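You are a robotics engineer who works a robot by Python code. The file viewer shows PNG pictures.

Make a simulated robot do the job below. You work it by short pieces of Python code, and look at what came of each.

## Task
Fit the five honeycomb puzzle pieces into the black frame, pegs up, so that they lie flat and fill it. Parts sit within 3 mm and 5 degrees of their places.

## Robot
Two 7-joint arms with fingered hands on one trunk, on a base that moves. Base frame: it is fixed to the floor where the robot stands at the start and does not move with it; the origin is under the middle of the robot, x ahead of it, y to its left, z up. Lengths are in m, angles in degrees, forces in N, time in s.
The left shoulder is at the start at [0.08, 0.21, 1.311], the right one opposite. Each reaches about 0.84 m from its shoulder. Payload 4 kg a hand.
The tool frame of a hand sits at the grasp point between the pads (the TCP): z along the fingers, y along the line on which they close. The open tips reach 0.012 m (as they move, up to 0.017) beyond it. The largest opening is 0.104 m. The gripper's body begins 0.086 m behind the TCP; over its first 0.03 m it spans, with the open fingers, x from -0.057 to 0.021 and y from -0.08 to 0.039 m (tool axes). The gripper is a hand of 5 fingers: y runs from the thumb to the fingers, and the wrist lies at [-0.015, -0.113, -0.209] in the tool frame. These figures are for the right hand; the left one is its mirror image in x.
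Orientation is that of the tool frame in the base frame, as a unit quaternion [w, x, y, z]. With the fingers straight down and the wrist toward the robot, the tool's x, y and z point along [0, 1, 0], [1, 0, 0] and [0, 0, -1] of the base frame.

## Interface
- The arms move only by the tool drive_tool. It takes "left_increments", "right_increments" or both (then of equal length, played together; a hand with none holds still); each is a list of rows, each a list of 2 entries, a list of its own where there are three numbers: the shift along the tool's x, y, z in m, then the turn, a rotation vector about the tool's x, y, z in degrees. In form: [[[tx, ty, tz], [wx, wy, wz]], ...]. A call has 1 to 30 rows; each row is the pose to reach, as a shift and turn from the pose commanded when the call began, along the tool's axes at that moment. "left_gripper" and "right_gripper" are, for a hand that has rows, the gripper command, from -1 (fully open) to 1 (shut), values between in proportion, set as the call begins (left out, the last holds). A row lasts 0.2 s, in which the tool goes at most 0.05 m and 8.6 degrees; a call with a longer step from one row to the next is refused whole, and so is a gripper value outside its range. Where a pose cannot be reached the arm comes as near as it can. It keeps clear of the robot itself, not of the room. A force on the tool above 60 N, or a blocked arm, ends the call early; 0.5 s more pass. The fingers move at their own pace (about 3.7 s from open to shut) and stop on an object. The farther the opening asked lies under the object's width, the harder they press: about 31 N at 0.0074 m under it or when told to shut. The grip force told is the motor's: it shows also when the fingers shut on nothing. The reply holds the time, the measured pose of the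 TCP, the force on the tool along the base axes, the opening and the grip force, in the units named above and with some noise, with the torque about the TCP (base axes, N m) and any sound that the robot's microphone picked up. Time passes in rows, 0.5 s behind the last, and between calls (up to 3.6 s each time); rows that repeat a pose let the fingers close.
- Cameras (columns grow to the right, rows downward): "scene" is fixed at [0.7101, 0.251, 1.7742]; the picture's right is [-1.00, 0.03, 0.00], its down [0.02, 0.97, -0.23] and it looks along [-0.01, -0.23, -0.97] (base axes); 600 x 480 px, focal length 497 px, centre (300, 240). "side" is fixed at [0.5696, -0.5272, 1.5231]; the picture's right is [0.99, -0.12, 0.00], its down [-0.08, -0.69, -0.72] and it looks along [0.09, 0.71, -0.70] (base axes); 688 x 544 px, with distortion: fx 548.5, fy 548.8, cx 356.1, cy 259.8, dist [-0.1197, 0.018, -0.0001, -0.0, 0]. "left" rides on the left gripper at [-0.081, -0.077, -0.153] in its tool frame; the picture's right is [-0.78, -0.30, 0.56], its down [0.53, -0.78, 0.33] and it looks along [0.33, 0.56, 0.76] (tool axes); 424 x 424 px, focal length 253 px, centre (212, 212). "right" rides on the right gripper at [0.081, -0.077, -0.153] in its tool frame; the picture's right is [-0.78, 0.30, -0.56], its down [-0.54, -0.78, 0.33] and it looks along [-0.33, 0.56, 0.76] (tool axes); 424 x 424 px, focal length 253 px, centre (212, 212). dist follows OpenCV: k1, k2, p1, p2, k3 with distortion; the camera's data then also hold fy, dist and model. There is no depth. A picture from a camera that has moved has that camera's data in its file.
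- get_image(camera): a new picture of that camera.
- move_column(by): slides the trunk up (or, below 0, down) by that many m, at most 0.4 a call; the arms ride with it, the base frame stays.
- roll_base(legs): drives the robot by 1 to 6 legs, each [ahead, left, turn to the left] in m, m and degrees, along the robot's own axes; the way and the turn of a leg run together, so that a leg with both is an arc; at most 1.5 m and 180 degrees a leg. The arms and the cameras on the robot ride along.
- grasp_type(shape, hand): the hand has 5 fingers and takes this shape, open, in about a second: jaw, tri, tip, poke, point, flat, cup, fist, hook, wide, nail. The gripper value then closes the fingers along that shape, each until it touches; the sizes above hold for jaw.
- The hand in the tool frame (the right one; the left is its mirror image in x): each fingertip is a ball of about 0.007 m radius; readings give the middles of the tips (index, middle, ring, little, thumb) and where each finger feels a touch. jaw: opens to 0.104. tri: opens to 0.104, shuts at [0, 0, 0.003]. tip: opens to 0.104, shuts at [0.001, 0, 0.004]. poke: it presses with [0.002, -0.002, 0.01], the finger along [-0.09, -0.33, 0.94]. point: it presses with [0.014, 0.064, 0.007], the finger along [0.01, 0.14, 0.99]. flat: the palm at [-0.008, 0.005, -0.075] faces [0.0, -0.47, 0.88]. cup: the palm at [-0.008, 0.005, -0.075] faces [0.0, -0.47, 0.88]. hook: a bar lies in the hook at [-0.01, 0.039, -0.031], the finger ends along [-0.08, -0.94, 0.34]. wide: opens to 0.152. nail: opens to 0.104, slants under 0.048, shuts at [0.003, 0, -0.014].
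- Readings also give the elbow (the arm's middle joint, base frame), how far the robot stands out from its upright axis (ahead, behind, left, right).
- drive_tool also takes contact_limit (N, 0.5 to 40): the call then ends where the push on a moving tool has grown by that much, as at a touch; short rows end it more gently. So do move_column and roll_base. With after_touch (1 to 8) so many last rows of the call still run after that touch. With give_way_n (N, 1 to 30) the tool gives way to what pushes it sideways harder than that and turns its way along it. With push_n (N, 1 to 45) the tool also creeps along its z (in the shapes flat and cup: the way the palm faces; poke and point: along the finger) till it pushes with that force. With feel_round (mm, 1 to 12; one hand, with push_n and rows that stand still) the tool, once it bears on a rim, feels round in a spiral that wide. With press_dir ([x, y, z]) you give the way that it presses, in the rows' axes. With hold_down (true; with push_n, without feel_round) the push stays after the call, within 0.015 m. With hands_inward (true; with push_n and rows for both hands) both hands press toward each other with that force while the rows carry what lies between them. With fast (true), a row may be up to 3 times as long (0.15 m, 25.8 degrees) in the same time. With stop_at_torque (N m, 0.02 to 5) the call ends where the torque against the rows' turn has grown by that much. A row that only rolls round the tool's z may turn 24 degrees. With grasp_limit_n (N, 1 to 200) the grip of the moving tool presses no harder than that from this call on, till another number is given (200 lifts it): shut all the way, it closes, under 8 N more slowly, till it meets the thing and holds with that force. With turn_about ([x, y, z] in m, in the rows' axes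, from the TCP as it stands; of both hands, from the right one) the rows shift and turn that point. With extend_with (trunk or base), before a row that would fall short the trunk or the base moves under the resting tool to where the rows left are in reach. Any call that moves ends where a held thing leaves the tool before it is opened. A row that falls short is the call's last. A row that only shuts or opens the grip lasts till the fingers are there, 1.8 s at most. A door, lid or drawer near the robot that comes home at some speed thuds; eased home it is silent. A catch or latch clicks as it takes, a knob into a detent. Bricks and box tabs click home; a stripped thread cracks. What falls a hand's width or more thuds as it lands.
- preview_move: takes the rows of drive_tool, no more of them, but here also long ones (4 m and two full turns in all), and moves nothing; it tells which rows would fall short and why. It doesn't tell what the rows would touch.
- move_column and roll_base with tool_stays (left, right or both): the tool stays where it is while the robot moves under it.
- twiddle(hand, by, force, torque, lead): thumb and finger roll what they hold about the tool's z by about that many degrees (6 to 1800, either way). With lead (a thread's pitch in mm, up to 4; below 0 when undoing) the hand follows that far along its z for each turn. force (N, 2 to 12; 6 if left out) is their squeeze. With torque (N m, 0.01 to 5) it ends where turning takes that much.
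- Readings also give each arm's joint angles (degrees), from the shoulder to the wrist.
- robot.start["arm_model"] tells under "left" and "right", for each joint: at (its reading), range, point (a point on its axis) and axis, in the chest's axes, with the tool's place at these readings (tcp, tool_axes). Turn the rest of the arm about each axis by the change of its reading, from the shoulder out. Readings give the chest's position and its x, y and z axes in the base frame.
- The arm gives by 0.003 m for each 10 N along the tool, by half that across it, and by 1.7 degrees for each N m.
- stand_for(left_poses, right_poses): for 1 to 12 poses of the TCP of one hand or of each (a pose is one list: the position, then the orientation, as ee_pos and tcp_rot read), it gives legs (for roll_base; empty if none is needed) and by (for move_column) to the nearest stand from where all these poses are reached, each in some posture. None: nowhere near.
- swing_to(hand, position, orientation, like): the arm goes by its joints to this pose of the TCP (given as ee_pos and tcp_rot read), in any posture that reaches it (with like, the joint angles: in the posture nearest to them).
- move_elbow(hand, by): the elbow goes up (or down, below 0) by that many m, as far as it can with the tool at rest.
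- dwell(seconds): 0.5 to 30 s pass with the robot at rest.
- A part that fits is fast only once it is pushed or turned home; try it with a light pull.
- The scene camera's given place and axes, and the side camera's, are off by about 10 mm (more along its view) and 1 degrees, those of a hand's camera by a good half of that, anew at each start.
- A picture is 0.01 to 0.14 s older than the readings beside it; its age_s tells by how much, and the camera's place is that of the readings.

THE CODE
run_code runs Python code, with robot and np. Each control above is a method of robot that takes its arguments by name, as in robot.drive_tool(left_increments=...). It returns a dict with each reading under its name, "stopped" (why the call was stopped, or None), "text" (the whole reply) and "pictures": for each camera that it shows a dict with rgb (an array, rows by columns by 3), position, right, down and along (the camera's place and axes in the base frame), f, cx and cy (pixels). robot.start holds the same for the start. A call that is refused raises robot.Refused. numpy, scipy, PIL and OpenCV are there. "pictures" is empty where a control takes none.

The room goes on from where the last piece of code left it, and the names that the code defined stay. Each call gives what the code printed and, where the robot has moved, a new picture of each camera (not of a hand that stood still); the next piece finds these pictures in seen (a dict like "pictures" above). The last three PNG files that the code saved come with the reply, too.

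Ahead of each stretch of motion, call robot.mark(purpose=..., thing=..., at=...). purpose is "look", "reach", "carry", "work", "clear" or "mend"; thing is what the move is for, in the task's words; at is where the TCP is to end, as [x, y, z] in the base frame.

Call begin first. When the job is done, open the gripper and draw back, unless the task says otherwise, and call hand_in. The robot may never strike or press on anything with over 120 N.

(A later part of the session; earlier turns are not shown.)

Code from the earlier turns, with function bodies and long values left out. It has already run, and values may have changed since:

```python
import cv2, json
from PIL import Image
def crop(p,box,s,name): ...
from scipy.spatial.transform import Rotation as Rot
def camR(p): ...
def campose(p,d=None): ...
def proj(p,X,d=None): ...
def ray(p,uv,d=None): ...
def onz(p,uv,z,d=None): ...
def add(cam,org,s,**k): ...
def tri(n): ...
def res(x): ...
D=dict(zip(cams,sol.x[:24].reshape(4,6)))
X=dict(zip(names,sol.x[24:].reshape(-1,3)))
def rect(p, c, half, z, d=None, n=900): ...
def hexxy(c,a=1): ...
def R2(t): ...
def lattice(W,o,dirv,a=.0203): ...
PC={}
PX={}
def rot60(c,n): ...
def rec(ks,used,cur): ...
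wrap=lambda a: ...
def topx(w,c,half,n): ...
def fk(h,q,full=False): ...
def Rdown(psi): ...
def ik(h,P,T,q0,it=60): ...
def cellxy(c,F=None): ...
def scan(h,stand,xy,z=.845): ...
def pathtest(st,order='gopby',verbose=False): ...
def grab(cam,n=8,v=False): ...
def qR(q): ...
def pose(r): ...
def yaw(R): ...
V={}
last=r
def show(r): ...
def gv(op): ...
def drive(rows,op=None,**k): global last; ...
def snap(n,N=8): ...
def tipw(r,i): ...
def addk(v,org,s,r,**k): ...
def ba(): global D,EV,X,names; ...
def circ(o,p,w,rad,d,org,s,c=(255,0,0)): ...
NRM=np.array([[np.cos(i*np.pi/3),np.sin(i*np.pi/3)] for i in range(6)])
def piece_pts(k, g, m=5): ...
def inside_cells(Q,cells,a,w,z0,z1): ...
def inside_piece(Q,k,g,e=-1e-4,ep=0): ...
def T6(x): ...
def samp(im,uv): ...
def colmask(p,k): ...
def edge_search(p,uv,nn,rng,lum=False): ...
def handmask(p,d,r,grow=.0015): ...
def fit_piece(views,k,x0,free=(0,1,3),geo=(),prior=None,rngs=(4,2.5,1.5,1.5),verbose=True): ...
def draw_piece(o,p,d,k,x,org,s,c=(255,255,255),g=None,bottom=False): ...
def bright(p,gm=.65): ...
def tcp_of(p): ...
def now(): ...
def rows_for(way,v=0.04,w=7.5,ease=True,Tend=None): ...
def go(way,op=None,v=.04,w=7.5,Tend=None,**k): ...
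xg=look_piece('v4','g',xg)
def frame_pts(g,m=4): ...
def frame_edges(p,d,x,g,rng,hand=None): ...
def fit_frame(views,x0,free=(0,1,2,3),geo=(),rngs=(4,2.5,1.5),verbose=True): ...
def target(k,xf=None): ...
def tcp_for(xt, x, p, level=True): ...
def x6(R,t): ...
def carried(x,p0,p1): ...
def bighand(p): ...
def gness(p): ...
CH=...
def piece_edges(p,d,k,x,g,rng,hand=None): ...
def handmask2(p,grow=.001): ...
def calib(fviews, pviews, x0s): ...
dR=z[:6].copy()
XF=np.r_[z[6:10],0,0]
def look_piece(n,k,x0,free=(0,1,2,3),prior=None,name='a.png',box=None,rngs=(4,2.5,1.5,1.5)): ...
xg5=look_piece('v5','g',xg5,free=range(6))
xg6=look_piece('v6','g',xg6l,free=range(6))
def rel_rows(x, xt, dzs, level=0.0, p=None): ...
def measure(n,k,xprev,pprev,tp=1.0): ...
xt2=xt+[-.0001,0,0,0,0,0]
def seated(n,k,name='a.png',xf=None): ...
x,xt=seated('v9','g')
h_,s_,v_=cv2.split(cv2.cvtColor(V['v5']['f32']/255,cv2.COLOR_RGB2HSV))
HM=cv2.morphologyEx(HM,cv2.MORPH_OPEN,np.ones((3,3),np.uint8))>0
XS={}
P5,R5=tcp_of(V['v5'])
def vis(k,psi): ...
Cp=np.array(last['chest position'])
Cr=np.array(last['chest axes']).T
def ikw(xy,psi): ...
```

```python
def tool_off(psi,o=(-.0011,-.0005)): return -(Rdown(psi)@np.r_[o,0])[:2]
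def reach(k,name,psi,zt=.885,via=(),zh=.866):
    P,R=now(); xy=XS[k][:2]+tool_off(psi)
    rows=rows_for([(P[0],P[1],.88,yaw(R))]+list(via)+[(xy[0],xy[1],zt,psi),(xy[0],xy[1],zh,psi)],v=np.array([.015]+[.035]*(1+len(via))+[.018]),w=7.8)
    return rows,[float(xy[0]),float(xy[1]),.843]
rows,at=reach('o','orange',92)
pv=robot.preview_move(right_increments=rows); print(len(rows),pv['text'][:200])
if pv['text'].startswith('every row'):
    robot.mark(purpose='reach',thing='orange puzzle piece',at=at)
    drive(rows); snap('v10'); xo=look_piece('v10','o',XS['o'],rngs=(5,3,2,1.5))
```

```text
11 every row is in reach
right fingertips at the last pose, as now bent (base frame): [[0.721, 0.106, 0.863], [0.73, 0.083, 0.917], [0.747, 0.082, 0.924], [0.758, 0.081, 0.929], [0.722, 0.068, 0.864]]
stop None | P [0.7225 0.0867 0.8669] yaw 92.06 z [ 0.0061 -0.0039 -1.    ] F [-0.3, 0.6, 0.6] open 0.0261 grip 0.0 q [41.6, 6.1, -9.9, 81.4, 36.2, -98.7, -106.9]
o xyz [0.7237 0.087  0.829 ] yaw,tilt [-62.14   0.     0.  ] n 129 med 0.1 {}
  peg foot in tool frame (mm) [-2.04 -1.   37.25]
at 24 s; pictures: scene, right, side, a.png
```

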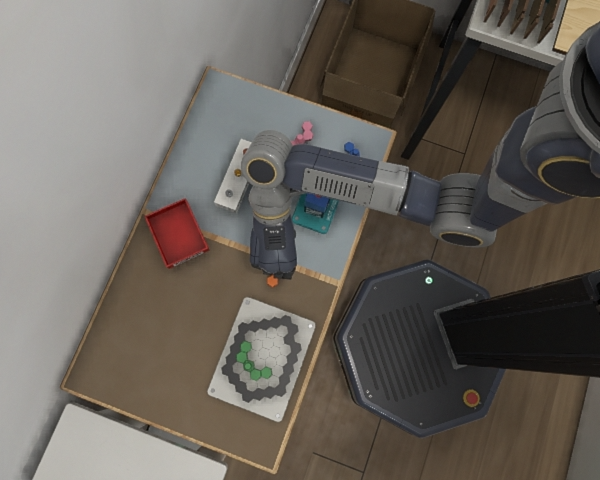

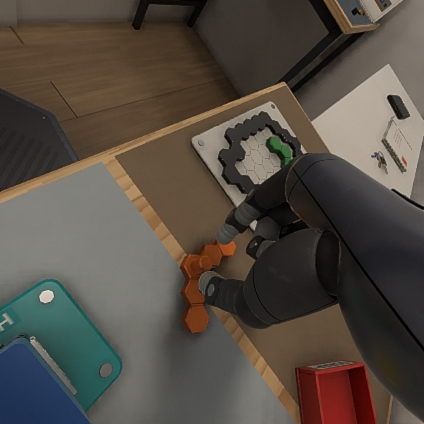

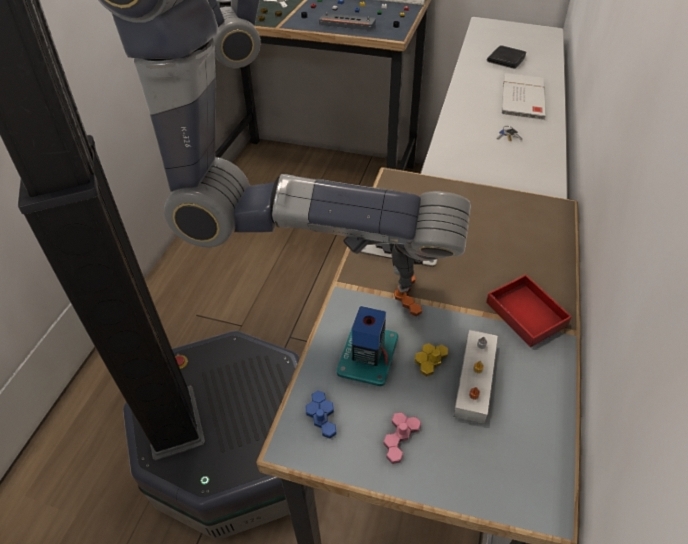

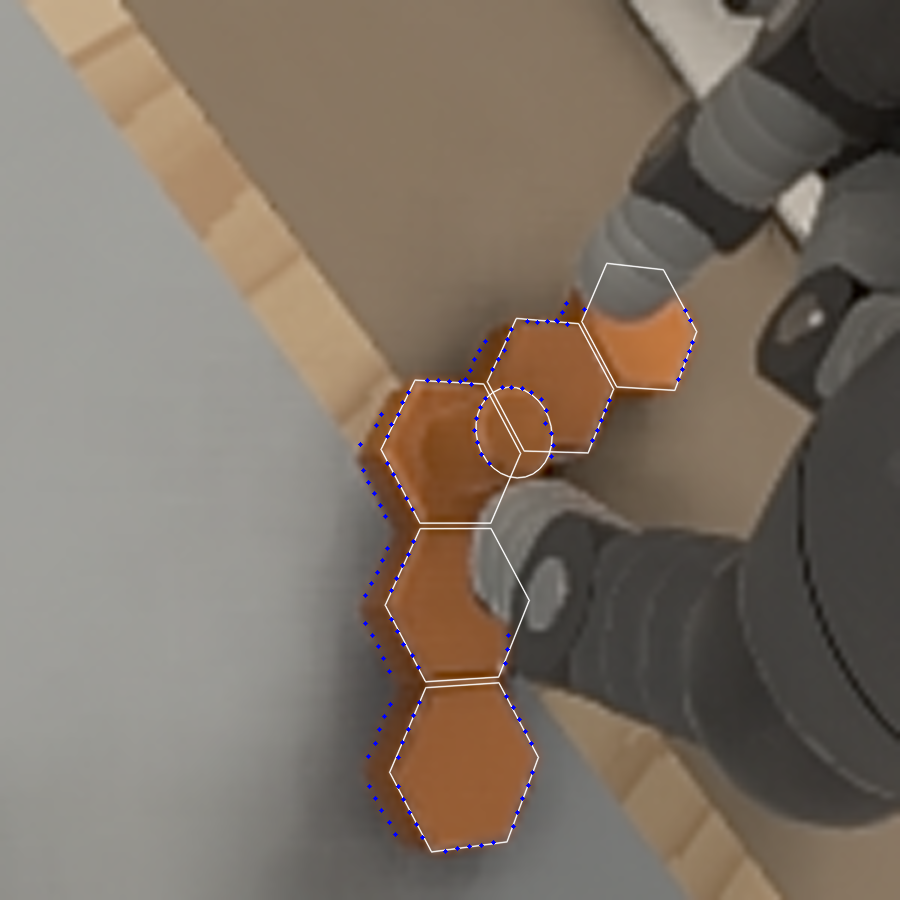

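```python
GP=np.array([-.0013,-.0005,.0149])
def intool(x,p): P,R=tcp_of(p); return R.T@(x[:3]-P)
def pick(k,x,n0,n1,n2):
    d=intool(x,V[n0])-GP
    drive([[[d[0],d[1],d[2]*f],[0,0,0]] for f in (.35,.8,1)]); snap(n1)
    x=look_piece(n1,k,x,name='b.png'); d=intool(x,V[n1])-GP
    if np.abs(d).max()>.0025 or last['stopped']: print('off',d); return x
    drive([[[d[0],d[1],d[2]*.5],[0,0,0]]]*4,op=0,grasp_limit_n=10); snap(n2)
    print(last['right_fingertips'],last.get('right_touch'))
    return look_piece(n2,k,x,free=range(6),prior=[.003,.003,.003,.1,.01,.01])
xo=pick('o',xo,'v10','v11','v12')
```

```text
stop None | P [0.7234 0.0866 0.8446] yaw 92.06 z [ 0.0041 -0.0039 -1.    ] F [0.1, 0.3, 0.2] open 0.0261 grip 0.0 q [41.4, 6.3, -9.8, 76.9, 35.9, -95.3, -109.4]
o xyz [0.724  0.0871 0.8287] yaw,tilt [-62.13   0.     0.  ] n 93 med 0.12 {}
  peg foot in tool frame (mm) [-1.54 -0.46 15.09]
stop None | P [0.7233 0.0868 0.8447] yaw 92.06 z [ 0.0061 -0.0039 -1.    ] F [-0.5, -0.5, -0.6] open 0.009 grip 9.5 q [41.4, 6.3, -9.8, 76.9, 36.0, -95.3, -109.4]
[[0.0008, 0.009, 0.0042], [-0.0081, -0.003, -0.0567], [-0.0244, -0.0058, -0.0636], [-0.0367, -0.0068, -0.0698], [-0.0004, -0.0124, 0.0027]] [[0.0008, 0.0045, 0.0042], None, None, None, [-0.0006, -0.0058, 0.0023]]
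o xyz [0.7241 0.0854 0.8295] yaw,tilt [-56.01  -0.01   0.06] n 100 med 0.11 {}
  peg foot in tool frame (mm) [-1.7  -2.31 14.38]
at 27 s; pictures: scene, right, side, b.png, a.png
```

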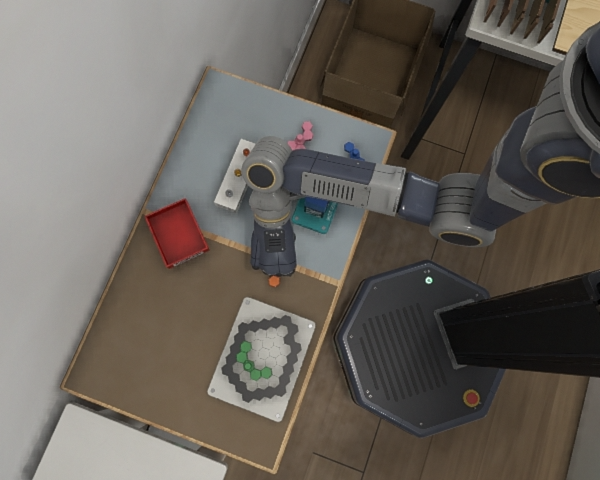

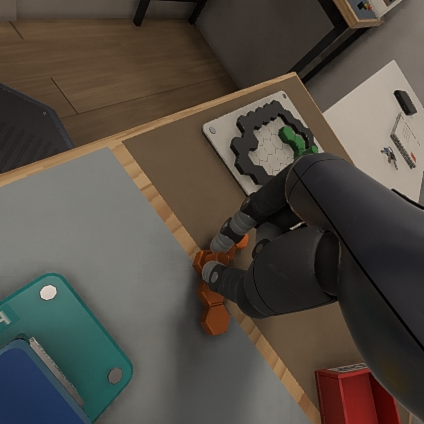

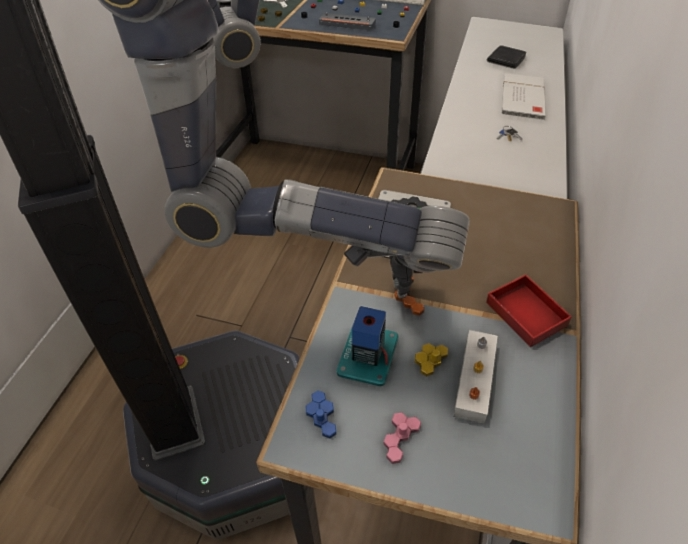

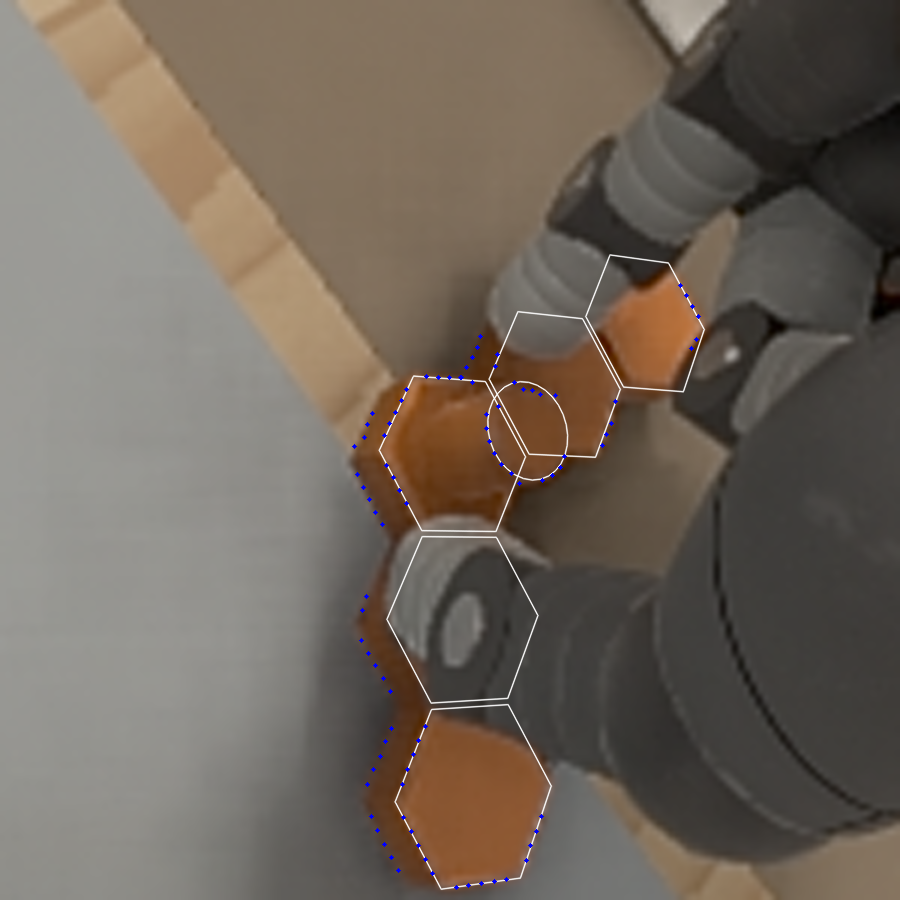

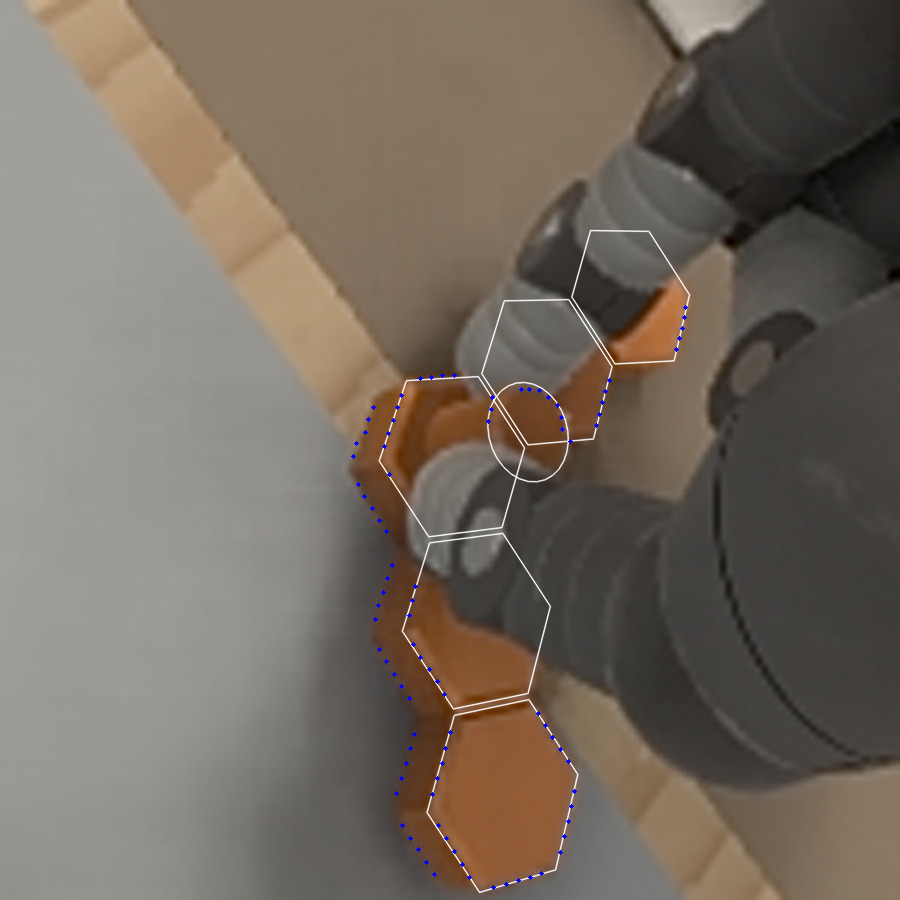

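```python
XF=np.r_[.7638,.2554,.8251,np.radians(7.63),0,0]
def carry(k,name,x,n,turn,zt=.893,via=(),dz=.012):
    Pt,Rt=tcp_for(target(k),x,V[n],False); P,R=now(); y1=yaw(R)+turn; y1=y1+wrap(yaw(Rt)-y1)
    way=[(P[0],P[1],.88,yaw(R))]+[(a,b,c,yaw(R)+(y1-yaw(R))*f) for a,b,c,f in via]+[(Pt[0],Pt[1],zt,y1),(Pt[0],Pt[1],Pt[2]+dz,y1)]
    rows=rows_for(way,v=np.array([.014]+[.033]*(1+len(via))+[.012]),w=7.8,Tend=Rt)
    return rows,Pt,y1
rows,Pt,y1=carry('o','orange',xo,'v12',-116)
pv=robot.preview_move(right_increments=rows); print(len(rows),Pt,y1,pv['text'][:200])
if pv['text'].startswith('every row'):
    robot.mark(purpose='carry',thing='orange puzzle piece',at=Pt.tolist())
    drive(rows); x,xt=measure('v13','o',xo,V['v12']); seated('v13','g',name='b.png')
```

```text
22 [0.7895 0.3116 0.847 ] -24.328184120170036 every row is in reach
right fingertips at the last pose, as now bent (base frame): [[0.799, 0.307, 0.854], [0.785, 0.305, 0.916], [0.775, 0.29, 0.923], [0.77, 0.281, 0.929], [0.78, 0.315, 0.857]]
stop None | P [0.7894 0.3092 0.8583] yaw -24.34 z [-0.0112 -0.0048 -0.9999] F [0.1, 0.5, -0.2] open 0.0079 grip 9.9 q [1.1, 21.8, -51.4, 68.5, -19.9, -81.8, 90.3]
o xyz [0.7882 0.3097 0.8445] yaw,tilt [-173.63    0.1     0.45] n 98 med 0.19 {}
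  peg foot in tool frame (mm) [-0.85 -2.65 13.56]
frame xyz [0.7636 0.2544 0.8259] yaw,tilt [7.59 0.   0.  ] n 177 med 0.12 {}
  ERR mm [ 1.76 -0.17 11.06] yaw -1.22
g xyz [0.7913 0.2748 0.8335] yaw,tilt [126.06   0.     0.  ] n 22 med 0.06 {}
  peg foot in tool frame (mm) [-31.27  14.59  24.74]
  seated ERR mm [ 0.26 -0.7   0.  ] yaw -1.54
at 32 s; pictures: scene, right, side, a.png, b.png
```

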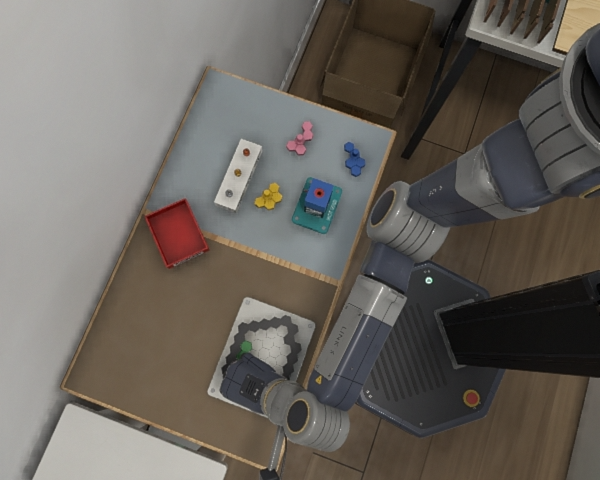

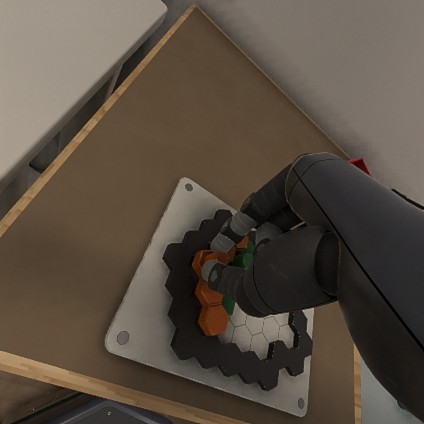

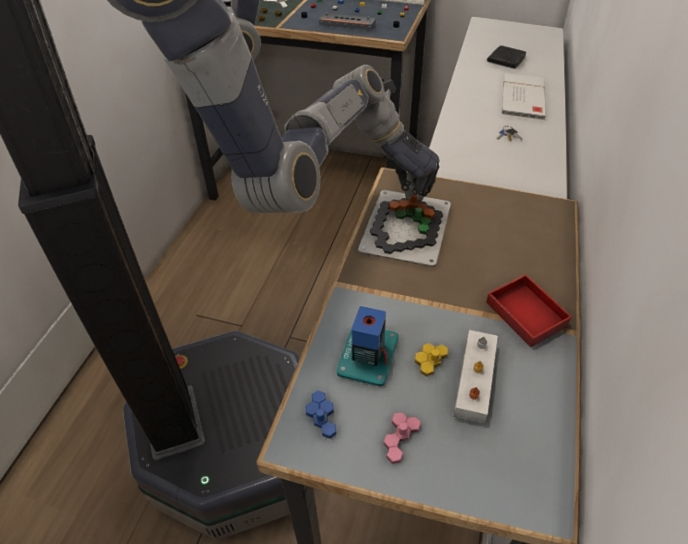

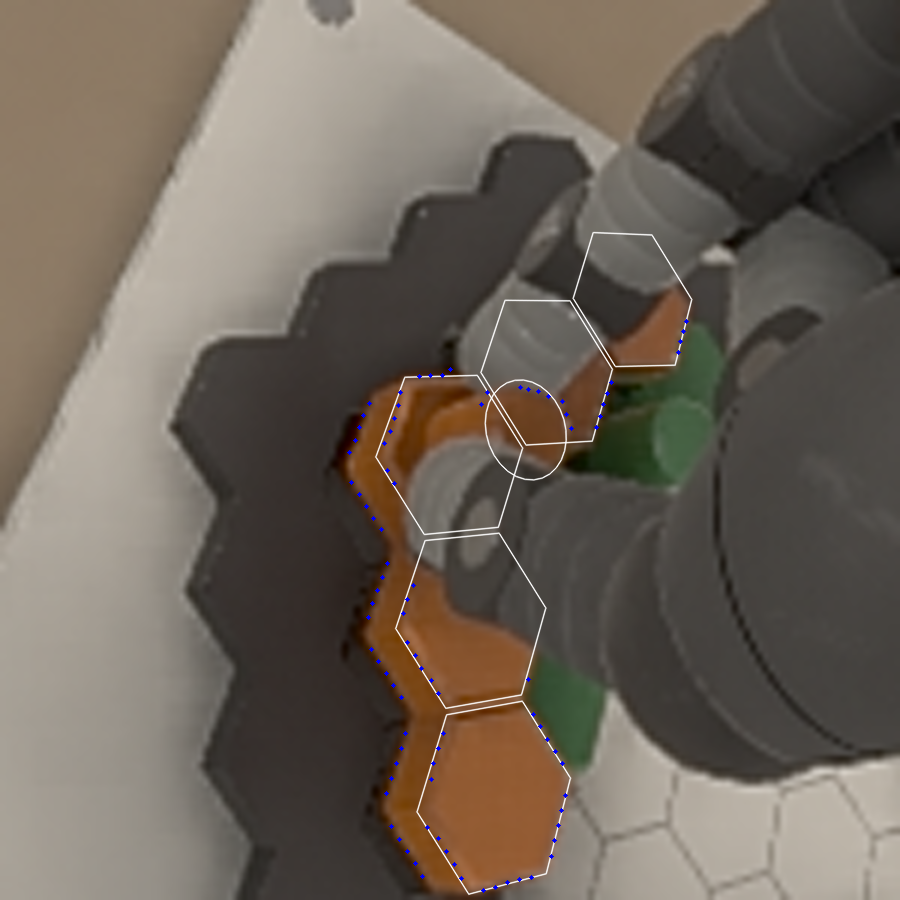

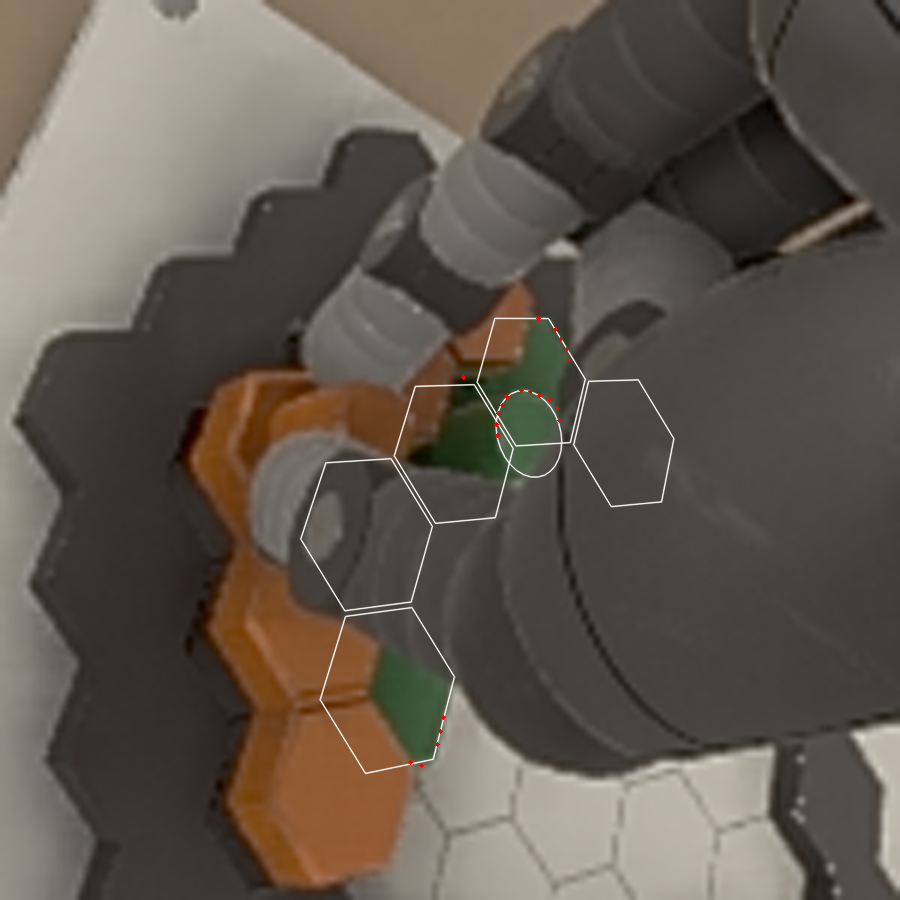

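```python
def relcam(p,d0,xf_p,xf):
    # camera offset for picture p such that the frame it sees at xf_p lies at xf
    Rc,tc=campose(p,d0); Ra,ta=T6(xf_p); Rb,tb=T6(xf); M=Rb@Ra.T; Rn=M@Rc; tn=tb+M@(tc-ta); R0,t0=campose(p)
    return np.r_[R0.T@(tn-t0),Rot.from_matrix(R0.T@Rn).as_rotvec()]
XFs={c:fit_frame([(V[c],D[c],None)],XF,rngs=(2,1.5,1.5))[0] for c in ('side','scene')}
xf13=fit_frame([(V['v13'],dR,bighand(V['v13']))],XF)[0]
V['s13']=grab('side',12); ds=relcam(V['side'],D['side'],XFs['side'],xf13)
x0=carried(xo,V['v12'],V['v13'])
for vws in ([(V['v13'],dR,handmask2(V['v13']))],[(V['s13'],ds,None)],[(V['v13'],dR,handmask2(V['v13'])),(V['s13'],ds,None)]):
    for fr in ((0,1,3),(0,1,3,4,5),range(6)):
        xx,g,E=fit_piece(vws,'o',np.r_[x0[:3],x0[3]-.02,x0[4:]],free=fr,rngs=(2,1.5,1.2),verbose=False)
        print(((xx[:3]-xt[:3])*1e3).round(2),round(wrap(np.degrees(xx[3]-xt[3])),2),np.degrees(xx[4:]).round(2),[e[0].sum() for e in E])
o=crop(bright(V['s13']),(375,185,450,245),13,'b.png'); draw_piece(o,V['s13'],ds,'o',xx,(375,185),13)
for u in (E[1][1][E[1][0]]-(375,185))*13: cv2.circle(o,(int(u[0]),int(u[1])),2,(0,0,255),-1)
Image.fromarray(o).save('b.png')
box=(185,225,260,345)
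a=crop(bright(V['v12'],.55),box,9,'a.png');b=crop(bright(V['v13'],.55),box,9,'a.png')
Image.fromarray(np.hstack([a,b])).save('a.png')
```

```text
frame xyz [0.7642 0.2564 0.8249] yaw,tilt [7.69 0.   0.  ] n 421 med 0.12 {}
frame xyz [0.7638 0.2566 0.824 ] yaw,tilt [7.64 0.   0.  ] n 523 med 0.12 {}
frame xyz [0.7636 0.2544 0.8259] yaw,tilt [7.59 0.   0.  ] n 177 med 0.12 {}
[ 1.71 -0.65 10.25] -1.17 [0.05 0.39] [np.int64(90)]
[ 1.82 -0.6  10.25] -1.65 [-0.16  1.23] [np.int64(92)]
[ 1.54  0.49 12.31] -0.15 [ 0.64 -1.45] [np.int64(90)]
[ 0.64 -3.01 10.25] -1.13 [0.05 0.39] [np.int64(54)]
[ 0.73 -3.14 10.25] -0.56 [-0.9   2.12] [np.int64(51)]
[ 15.43  51.95 -34.92] 5.67 [8.98 1.91] [np.int64(60)]
[ 1.61 -0.82 10.25] -1.45 [0.05 0.39] [np.int64(89), np.int64(57)]
[ 1.81 -0.95 10.25] -2.16 [1.23 1.41] [np.int64(89), np.int64(53)]
[ 1.7  -1.39  8.96] -1.66 [-0.34  1.31] [np.int64(90), np.int64(50)]
at 32 s; pictures: b.png, a.png
```

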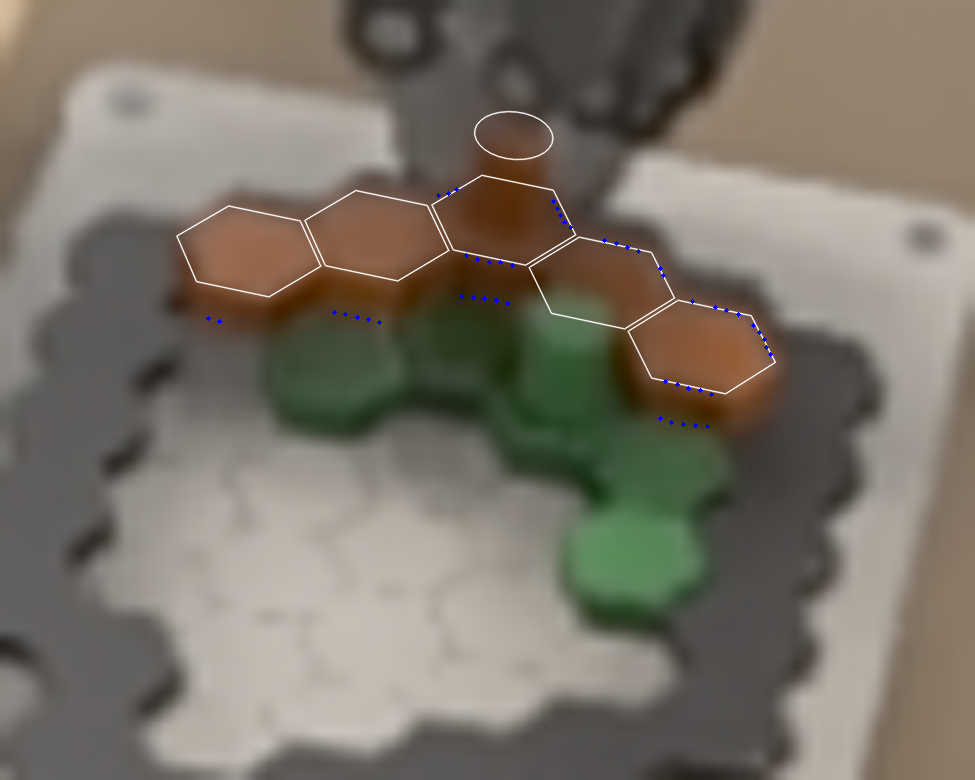

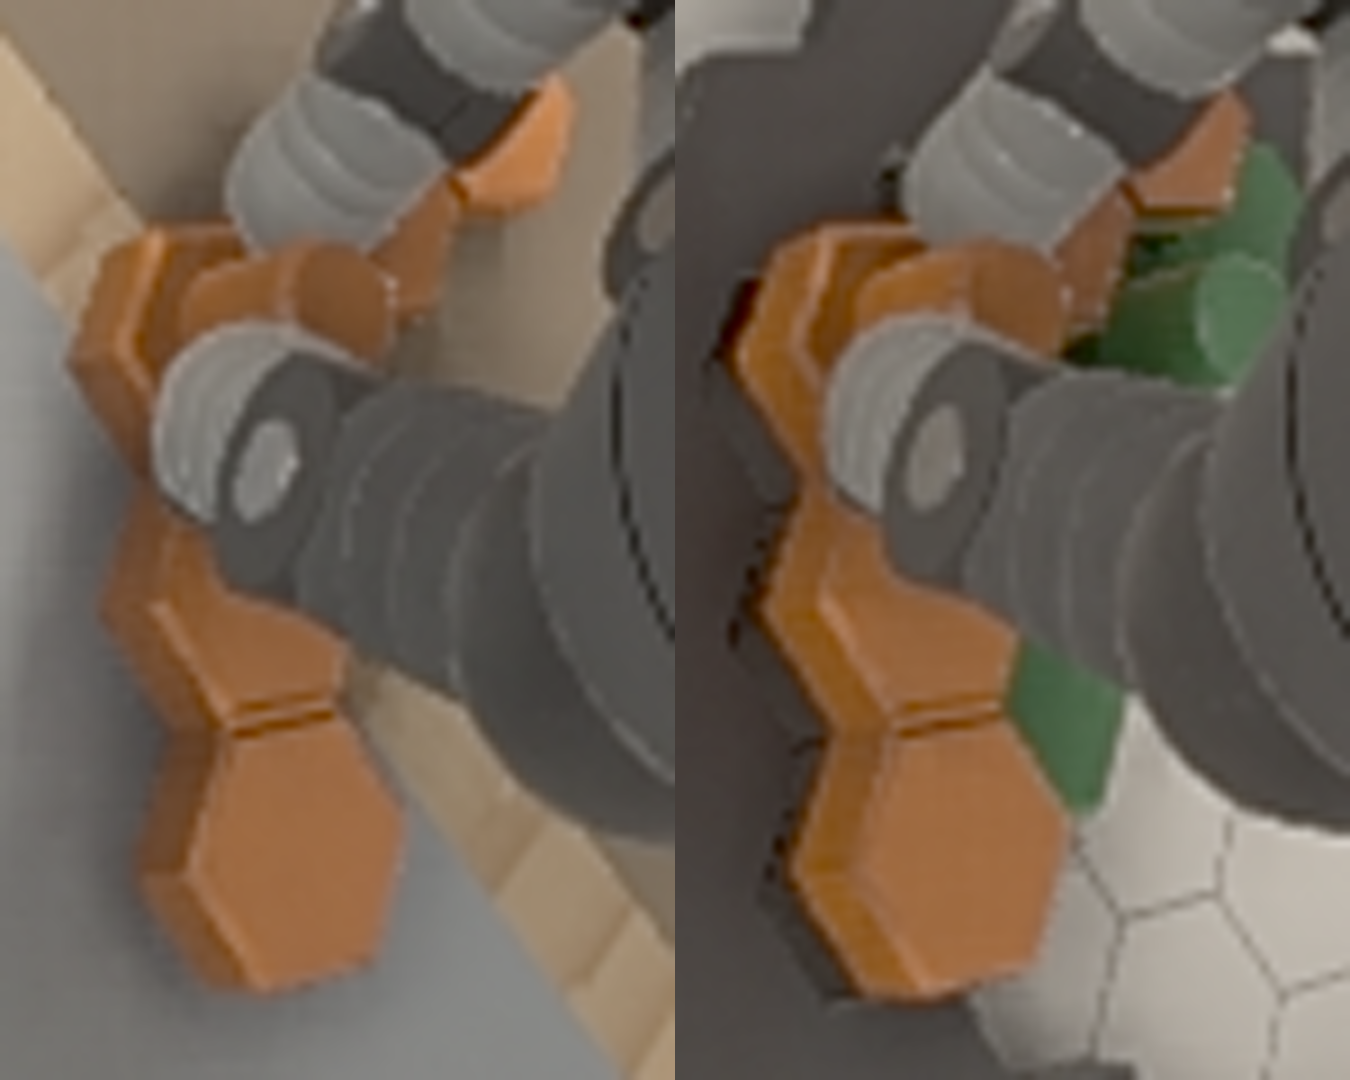

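```python
def lin(p):
    if 'lin' not in p: p['lin']=(255*(p['f32']/255)**2.2*2).astype(np.float32)
    return p['lin']
USE_LIN=True; WIN=.3
def piece_edges(p,d,k,x,g,rng,hand=None):
    pts,tan,kind,out=piece_pts(k,g); R,t=T6(x); C=R.T@(campose(p,d)[1]-t)
    v=C-pts; v/=np.linalg.norm(v,axis=1)[:,None]
    ok=~inside_piece(pts[:,None]+v[:,None]*np.arange(.0003,.04,.0003)[None,:,None],k,g,ep=.001).any(1)
    W=pts@R.T+t; uv=proj(p,W,d); tt=proj(p,W+1e-3*tan@R.T,d)-uv; tt/=np.linalg.norm(tt,axis=1)[:,None]; nn=np.c_[tt[:,1],-tt[:,0]]
    nn*=np.sign(((proj(p,W+1e-3*out@R.T,d)-uv)*nn).sum(1))[:,None]
    side=((proj(p,W-g['t']*R[:,2],d)-uv)*nn).sum(1)
    ok&=np.where(kind==1,side>2.5,(side<0.2)|(side>2.5))
    ok&=(uv>3).all(1)&(uv<np.array(p['rgb'].shape[1::-1])-3).all(1)
    cm=colmask(p,k); at=lambda m,u:m[np.clip(u[:,1].astype(int),0,m.shape[0]-1),np.clip(u[:,0].astype(int),0,m.shape[1]-1)]
    sil=~inside_piece((pts+out*.0006)[:,None]-v[:,None]*np.arange(.0003,.04,.0003)[None,:,None],k,g).any(1)&((kind==1)|(side<.2))
    im=lin(p) if USE_LIN else p['f32']
    s,st=edge_search({'f32':im},uv,nn,rng)
    s2,st2=edge_search({'f32':im*CH[k].astype(np.float32)*1.73},uv,nn,rng,lum=-1)
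    s=np.where(sil,s2,s); st=np.where(sil,st2,st); e=uv+nn*s[:,None]
    ok&=(st>(.8 if USE_LIN else 3))&at(cm,e-nn*1.5)
    if hand is not None:
        if isinstance(hand,tuple): ok&=~(at(hand[1],e)|(at(hand[0],e)&(kind!=2)))
        else: ok&=~at(hand,e)
    return ok,e,nn*np.where(sil,1,WIN)[:,None],kind
xo10=fit_piece([(V['v10'],dR,handmask2(V['v10']))],'o',XS['o'],verbose=False)[0]
tests=[('v3','g',xg),('v4','g',xg),('v5','g',xg5),('v6','g',xg6),('v9','g',np.r_[.7931,.2771,.8331,np.radians(127.4),0,0]),('v10','o',xo10),('v12','o',xo),('v13','o',np.r_[x0[:3],x0[3]-.02,x0[4:]])]
for USE_LIN in (False,True):
    print(USE_LIN)
    for n,k,xx in tests:
        a,g,E=fit_piece([(V[n],dR,handmask2(V[n]))],k,xx,free=(0,1,2,3),geo=('w','t'),rngs=(2.5,1.5,1.2),verbose=False)
        print(n,(intool(a,V[n])*1e3).round(2),np.degrees(a[3]).round(2),round(g['w']*1e3,2),round(g['t']*1e3,2))
```

```text
False
v3 [-2.05  2.78 46.99] 3.3 19.53 7.47
v4 [-0.27 -0.05 14.7 ] 3.28 19.08 7.72
v5 [-2.31 -0.05 15.56] 5.06 19.65 7.55
v6 [-2.37 -0.38 15.49] 126.53 19.7 7.78
v9 [-2.17 -0.55 14.01] 127.48 19.34 7.22
v10 [-2.34 -0.78 37.84] -62.17 19.42 7.54
v12 [-1.91 -2.18 14.7 ] -56.0 19.35 7.64
v13 [-1.53 -2.33 14.41] -173.54 19.31 8.3
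True
v3 [-1.94  2.53 46.43] 3.19 18.86 9.25
v4 [-0.23 -0.19 14.33] 3.37 18.88 8.89
v5 [-1.47 -0.61 14.02] 5.34 19.08 8.35
v6 [-1.58 -0.73 14.01] 126.63 19.34 8.08
v9 [-1.46 -1.03 12.38] 127.14 19.25 9.46
v10 [-2.34 -0.78 37.95] -62.12 19.09 8.18
v12 [-1.73 -2.23 14.39] -55.95 19.11 7.76
v13 [-1.21 -2.52 13.93] -173.36 18.92 8.08
at 32 s; pictures: none, as the robot has not moved
```

```python
USE_LIN=False
def measure(n,k,xprev,pprev,tp=.6,zt=None,zp=.0003):
    p=V[n] if n in V else snap(n); x0=carried(xprev,pprev,p)
    if zt is not None: x0[2]+=intool(x0,p)[2]-zt
    pr=[.002,.002,zp,.1,np.radians(tp),np.radians(tp)]
    x1=look_piece(n,k,x0,free=range(6),prior=pr)
    x=fit_piece([(p,dR,handmask2(p))],k,np.r_[x1[:2],x0[2],x1[3],x0[4:]],free=range(6),geo=('w','t'),prior=pr,rngs=(2,1.5,1.2))[0]
    print('  intool',(intool(x,p)*1e3).round(2))
    xf,g,E=fit_frame([(p,dR,bighand(p))],XF); xt=target(k,xf)
    print('  ERR mm',((x[:3]-xt[:3])*1e3).round(2),'yaw',round(wrap(np.degrees(x[3]-xt[3])),2))
    return x,xt
x,xt=measure('v13','o',xo,V['v12'],zp=.00015)
bias=np.array([.00015,-.00015,0,0,0,0])
drive(rel_rows(x,xt+bias,[.0095,.009]))
x,xt=measure('v14','o',x,V['v13'],zt=.0144,zp=.00015)
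```

```text
o xyz [0.7882 0.3093 0.8438] yaw,tilt [-173.75   -0.4     0.74] n 96 med 0.15 {}
  peg foot in tool frame (mm) [-1.15 -2.53 14.31]
o xyz [0.7882 0.3088 0.8437] yaw,tilt [-173.31    0.66   -0.1 ] n 96 med 0.07 {'w': np.float64(19.46), 't': np.float64(8.27)}
  intool [-1.63 -2.3  14.37]
frame xyz [0.7636 0.2544 0.8259] yaw,tilt [7.59 0.   0.  ] n 177 med 0.12 {}
  ERR mm [ 1.75 -1.03 10.25] yaw -0.9
stop None | P [0.7893 0.3117 0.8569] yaw -23.83 z [-0.0133 -0.0015 -0.9999] F [-0.2, 0.3, 0.3] open 0.0078 grip 9.5 q [1.2, 21.5, -51.6, 68.6, -20.1, -81.5, 90.0]
o xyz [0.7844 0.3106 0.8422] yaw,tilt [-173.51    0.61    0.65] n 100 med 0.19 {}
  peg foot in tool frame (mm) [-0.96 -2.66 14.31]
o xyz [0.7844 0.3099 0.8421] yaw,tilt [-172.93    1.62   -0.35] n 100 med 0.06 {'w': np.float64(19.53), 't': np.float64(8.45)}
  intool [-1.53 -2.36 14.42]
frame xyz [0.7613 0.2553 0.8257] yaw,tilt [7.47 0.   0.  ] n 174 med 0.12 {}
  ERR mm [ 0.14 -0.77  8.78] yaw -0.4
at 33 s; pictures: scene, side, a.png
```

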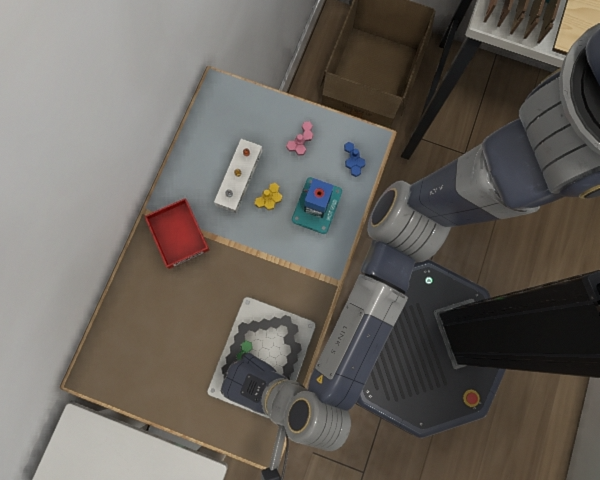

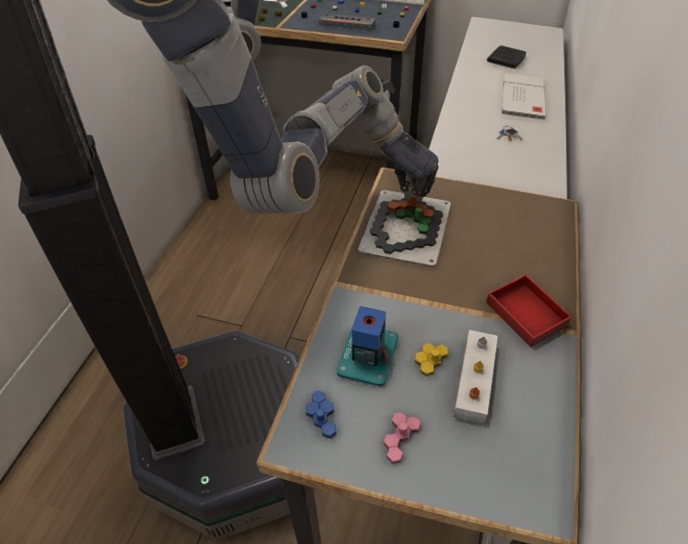

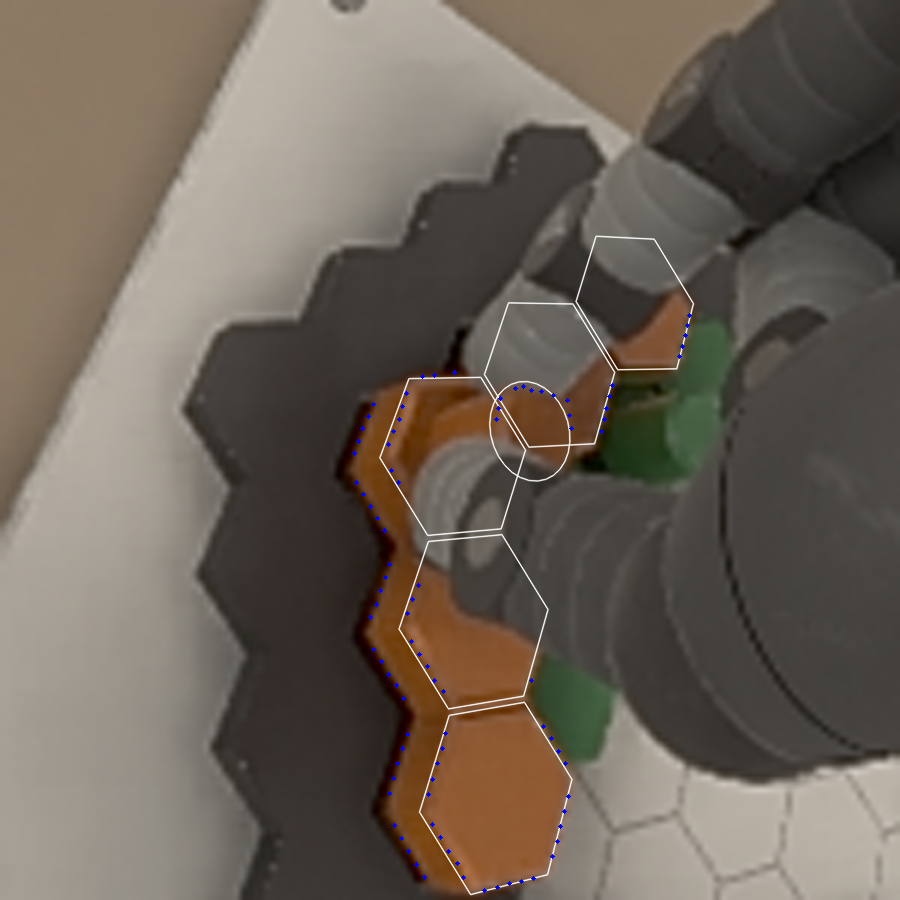

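```python
xm=xt+np.r_[.00014,-.0003,.0088,np.radians(-.7),0,0]
drive(rel_rows(xm,xt+bias,[.0084,.007,.0055,.004,.0025,.001,-.0003]),contact_limit=3)
x,xt=measure('v15','o',xm,V['v14'],zt=.0144,zp=.0003,tp=1.5)
```

```text
stop stopped in row 7 (right hand): the force on the tool changed by as much as was asked; the commanded pose now lies on the row's line, as far along as the tool got | P [0.7888 0.3121 0.8514] yaw -23.00 z [-0.0111 -0.005  -0.9999] F [-0.3, 1.4, 1.6] open 0.0078 grip 9.8 q [1.0, 21.2, -51.8, 67.5, -20.6, -80.0, 90.3]
o xyz [0.7866 0.3099 0.8364] yaw,tilt [-172.38   -3.19   -2.13] n 79 med 0.22 {}
  peg foot in tool frame (mm) [-3.15 -1.55 14.37]
o xyz [0.7866 0.3103 0.8364] yaw,tilt [-171.55   -3.26   -3.63] n 66 med 0.07 {'w': np.float64(19.97), 't': np.float64(4.79)}
  intool [-2.87 -1.71 14.42]
frame xyz [0.7641 0.2557 0.8263] yaw,tilt [7.56 0.   0.  ] n 180 med 0.12 {}
  ERR mm [-0.41 -0.91  2.54] yaw 0.89
at 35 s; pictures: scene, right, side, a.png
```

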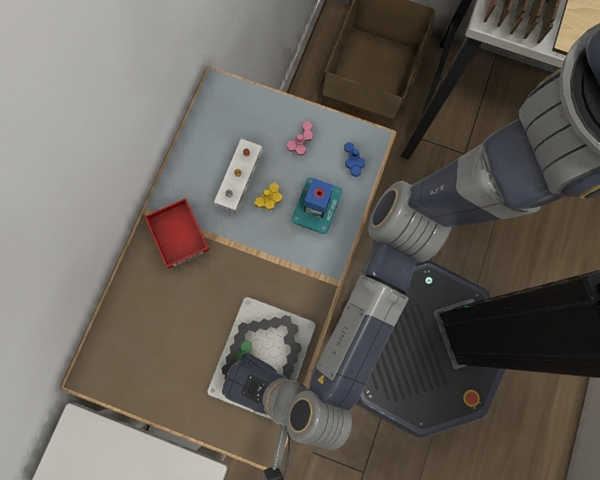

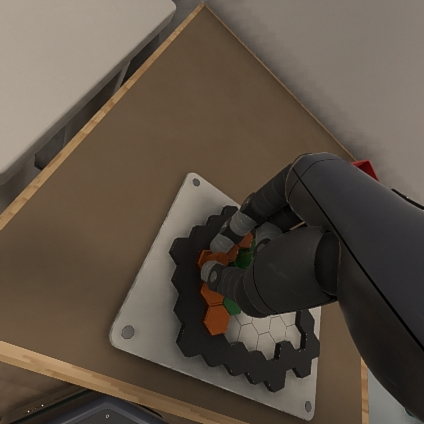

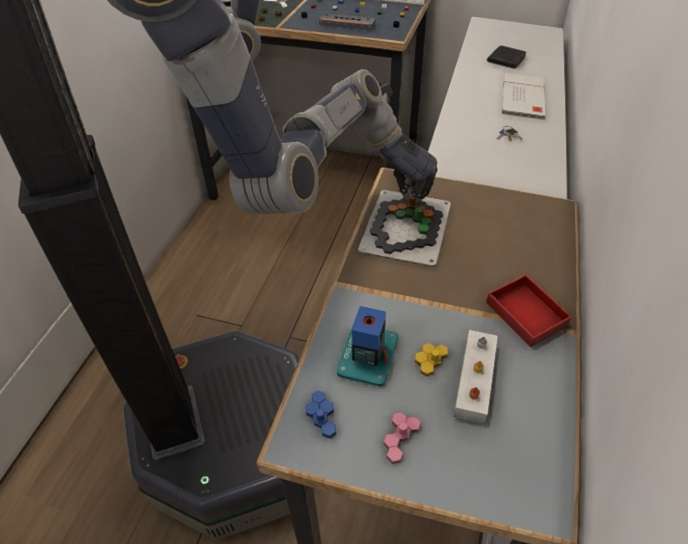

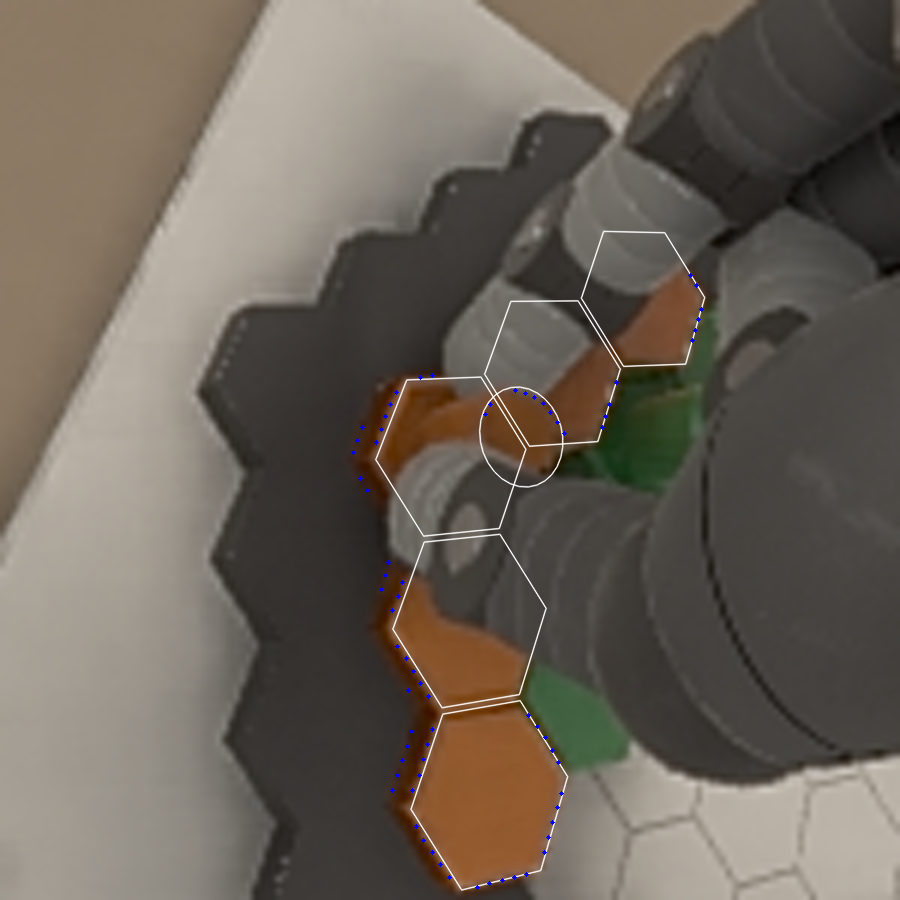

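```python
print(last['right_fingertips'],last.get('right_touch'),last['right_torque'])
_pe=piece_edges; NOBOT=False
def piece_edges(p,d,k,x,g,rng,hand=None):
    ok,e,nn,kind=_pe(p,d,k,x,g,rng,hand)
    if NOBOT: ok&=kind!=1
    return ok,e,nn,kind
NOBOT=True
xf15=fit_frame([(V['v15'],dR,bighand(V['v15']))],XF)[0]; xt=target('o',xf15)
V['s15']=grab('side',12); ds=relcam(V['side'],D['side'],XFs['side'],xf15)
for fr in ((0,1,3,4,5),):
  for dz in (.0015,.0025,.0035):
    xx,g,E=fit_piece([(V['v15'],dR,handmask2(V['v15']))],'o',np.r_[x[:2],xt[2]+dz,x[3:]],free=fr,rngs=(2,1.5,1.2),verbose=False)
    R,t=T6(xx);Rt,tt=T6(xt);L=np.c_[hexxy(PC['o'],.02),np.full(5,-.008)]
    print(((xx[:3]-xt[:3])*1e3).round(2),round(wrap(np.degrees(xx[3]-xt[3])),2),np.degrees(xx[4:]).round(2)); print(((L@R.T+t-L@Rt.T-tt)*1e3).round(1))
NOBOT=False
a=crop(bright(V['s13']),(380,192,445,237),14,'b.png');b=crop(bright(V['s15']),(380,192,445,237),14,'b.png');
draw_piece(b,V['s15'],ds,'o',xt,(380,192),14); draw_piece(b,V['s15'],ds,'g',target('g',xf15),(380,192),14)
Image.fromarray(np.vstack([a,b])).save('b.png')
box=(185,225,265,345)
a=crop(bright(V['v15'],.5),box,9,'a.png');b=a.copy(); draw_piece(b,V['v15'],dR,'o',xt,box[:2],9);draw_piece(b,V['v15'],dR,'g',target('g',xf15),box[:2],9)
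Image.fromarray(np.hstack([a,b])).save('a.png')
```

```text
[[0.0008, 0.009, 0.0042], [-0.0078, -0.0028, -0.0584], [-0.0251, -0.0049, -0.0663], [-0.0369, -0.0049, -0.0705], [0.0009, -0.0118, 0.0029]] [[-0.0008, 0.0053, 0.0037], None, None, None, [-0.0008, -0.0069, 0.0024]] [0.01, 0.0, 0.0]
frame xyz [0.7641 0.2557 0.8263] yaw,tilt [7.56 0.   0.  ] n 180 med 0.12 {}
[-0.22 -1.23  1.5 ] -0.39 [-5.34 -0.89]
[[-0.1 -2.   1.5]
 [-0.1 -1.7  1.4]
 [-0.1 -1.8  1.5]
 [-0.2 -2.   3.2]
 [-0.3 -2.   4.9]]
[-0.19 -0.64  2.5 ] -0.53 [-4.76 -0.83]
[[-0.1 -1.3  2.5]
 [-0.1 -0.9  2.4]
 [-0.1 -1.1  2.4]
 [-0.2 -1.3  4. ]
 [-0.4 -1.4  5.5]]
[-0.36 -0.37  3.5 ] -0.18 [-3.25 -2.04]
[[-0.1 -0.8  3.5]
 [-0.1 -0.7  2.4]
 [-0.1 -0.8  3. ]
 [-0.1 -0.8  4.8]
 [-0.2 -0.8  6.2]]
at 35 s; pictures: b.png, a.png
```

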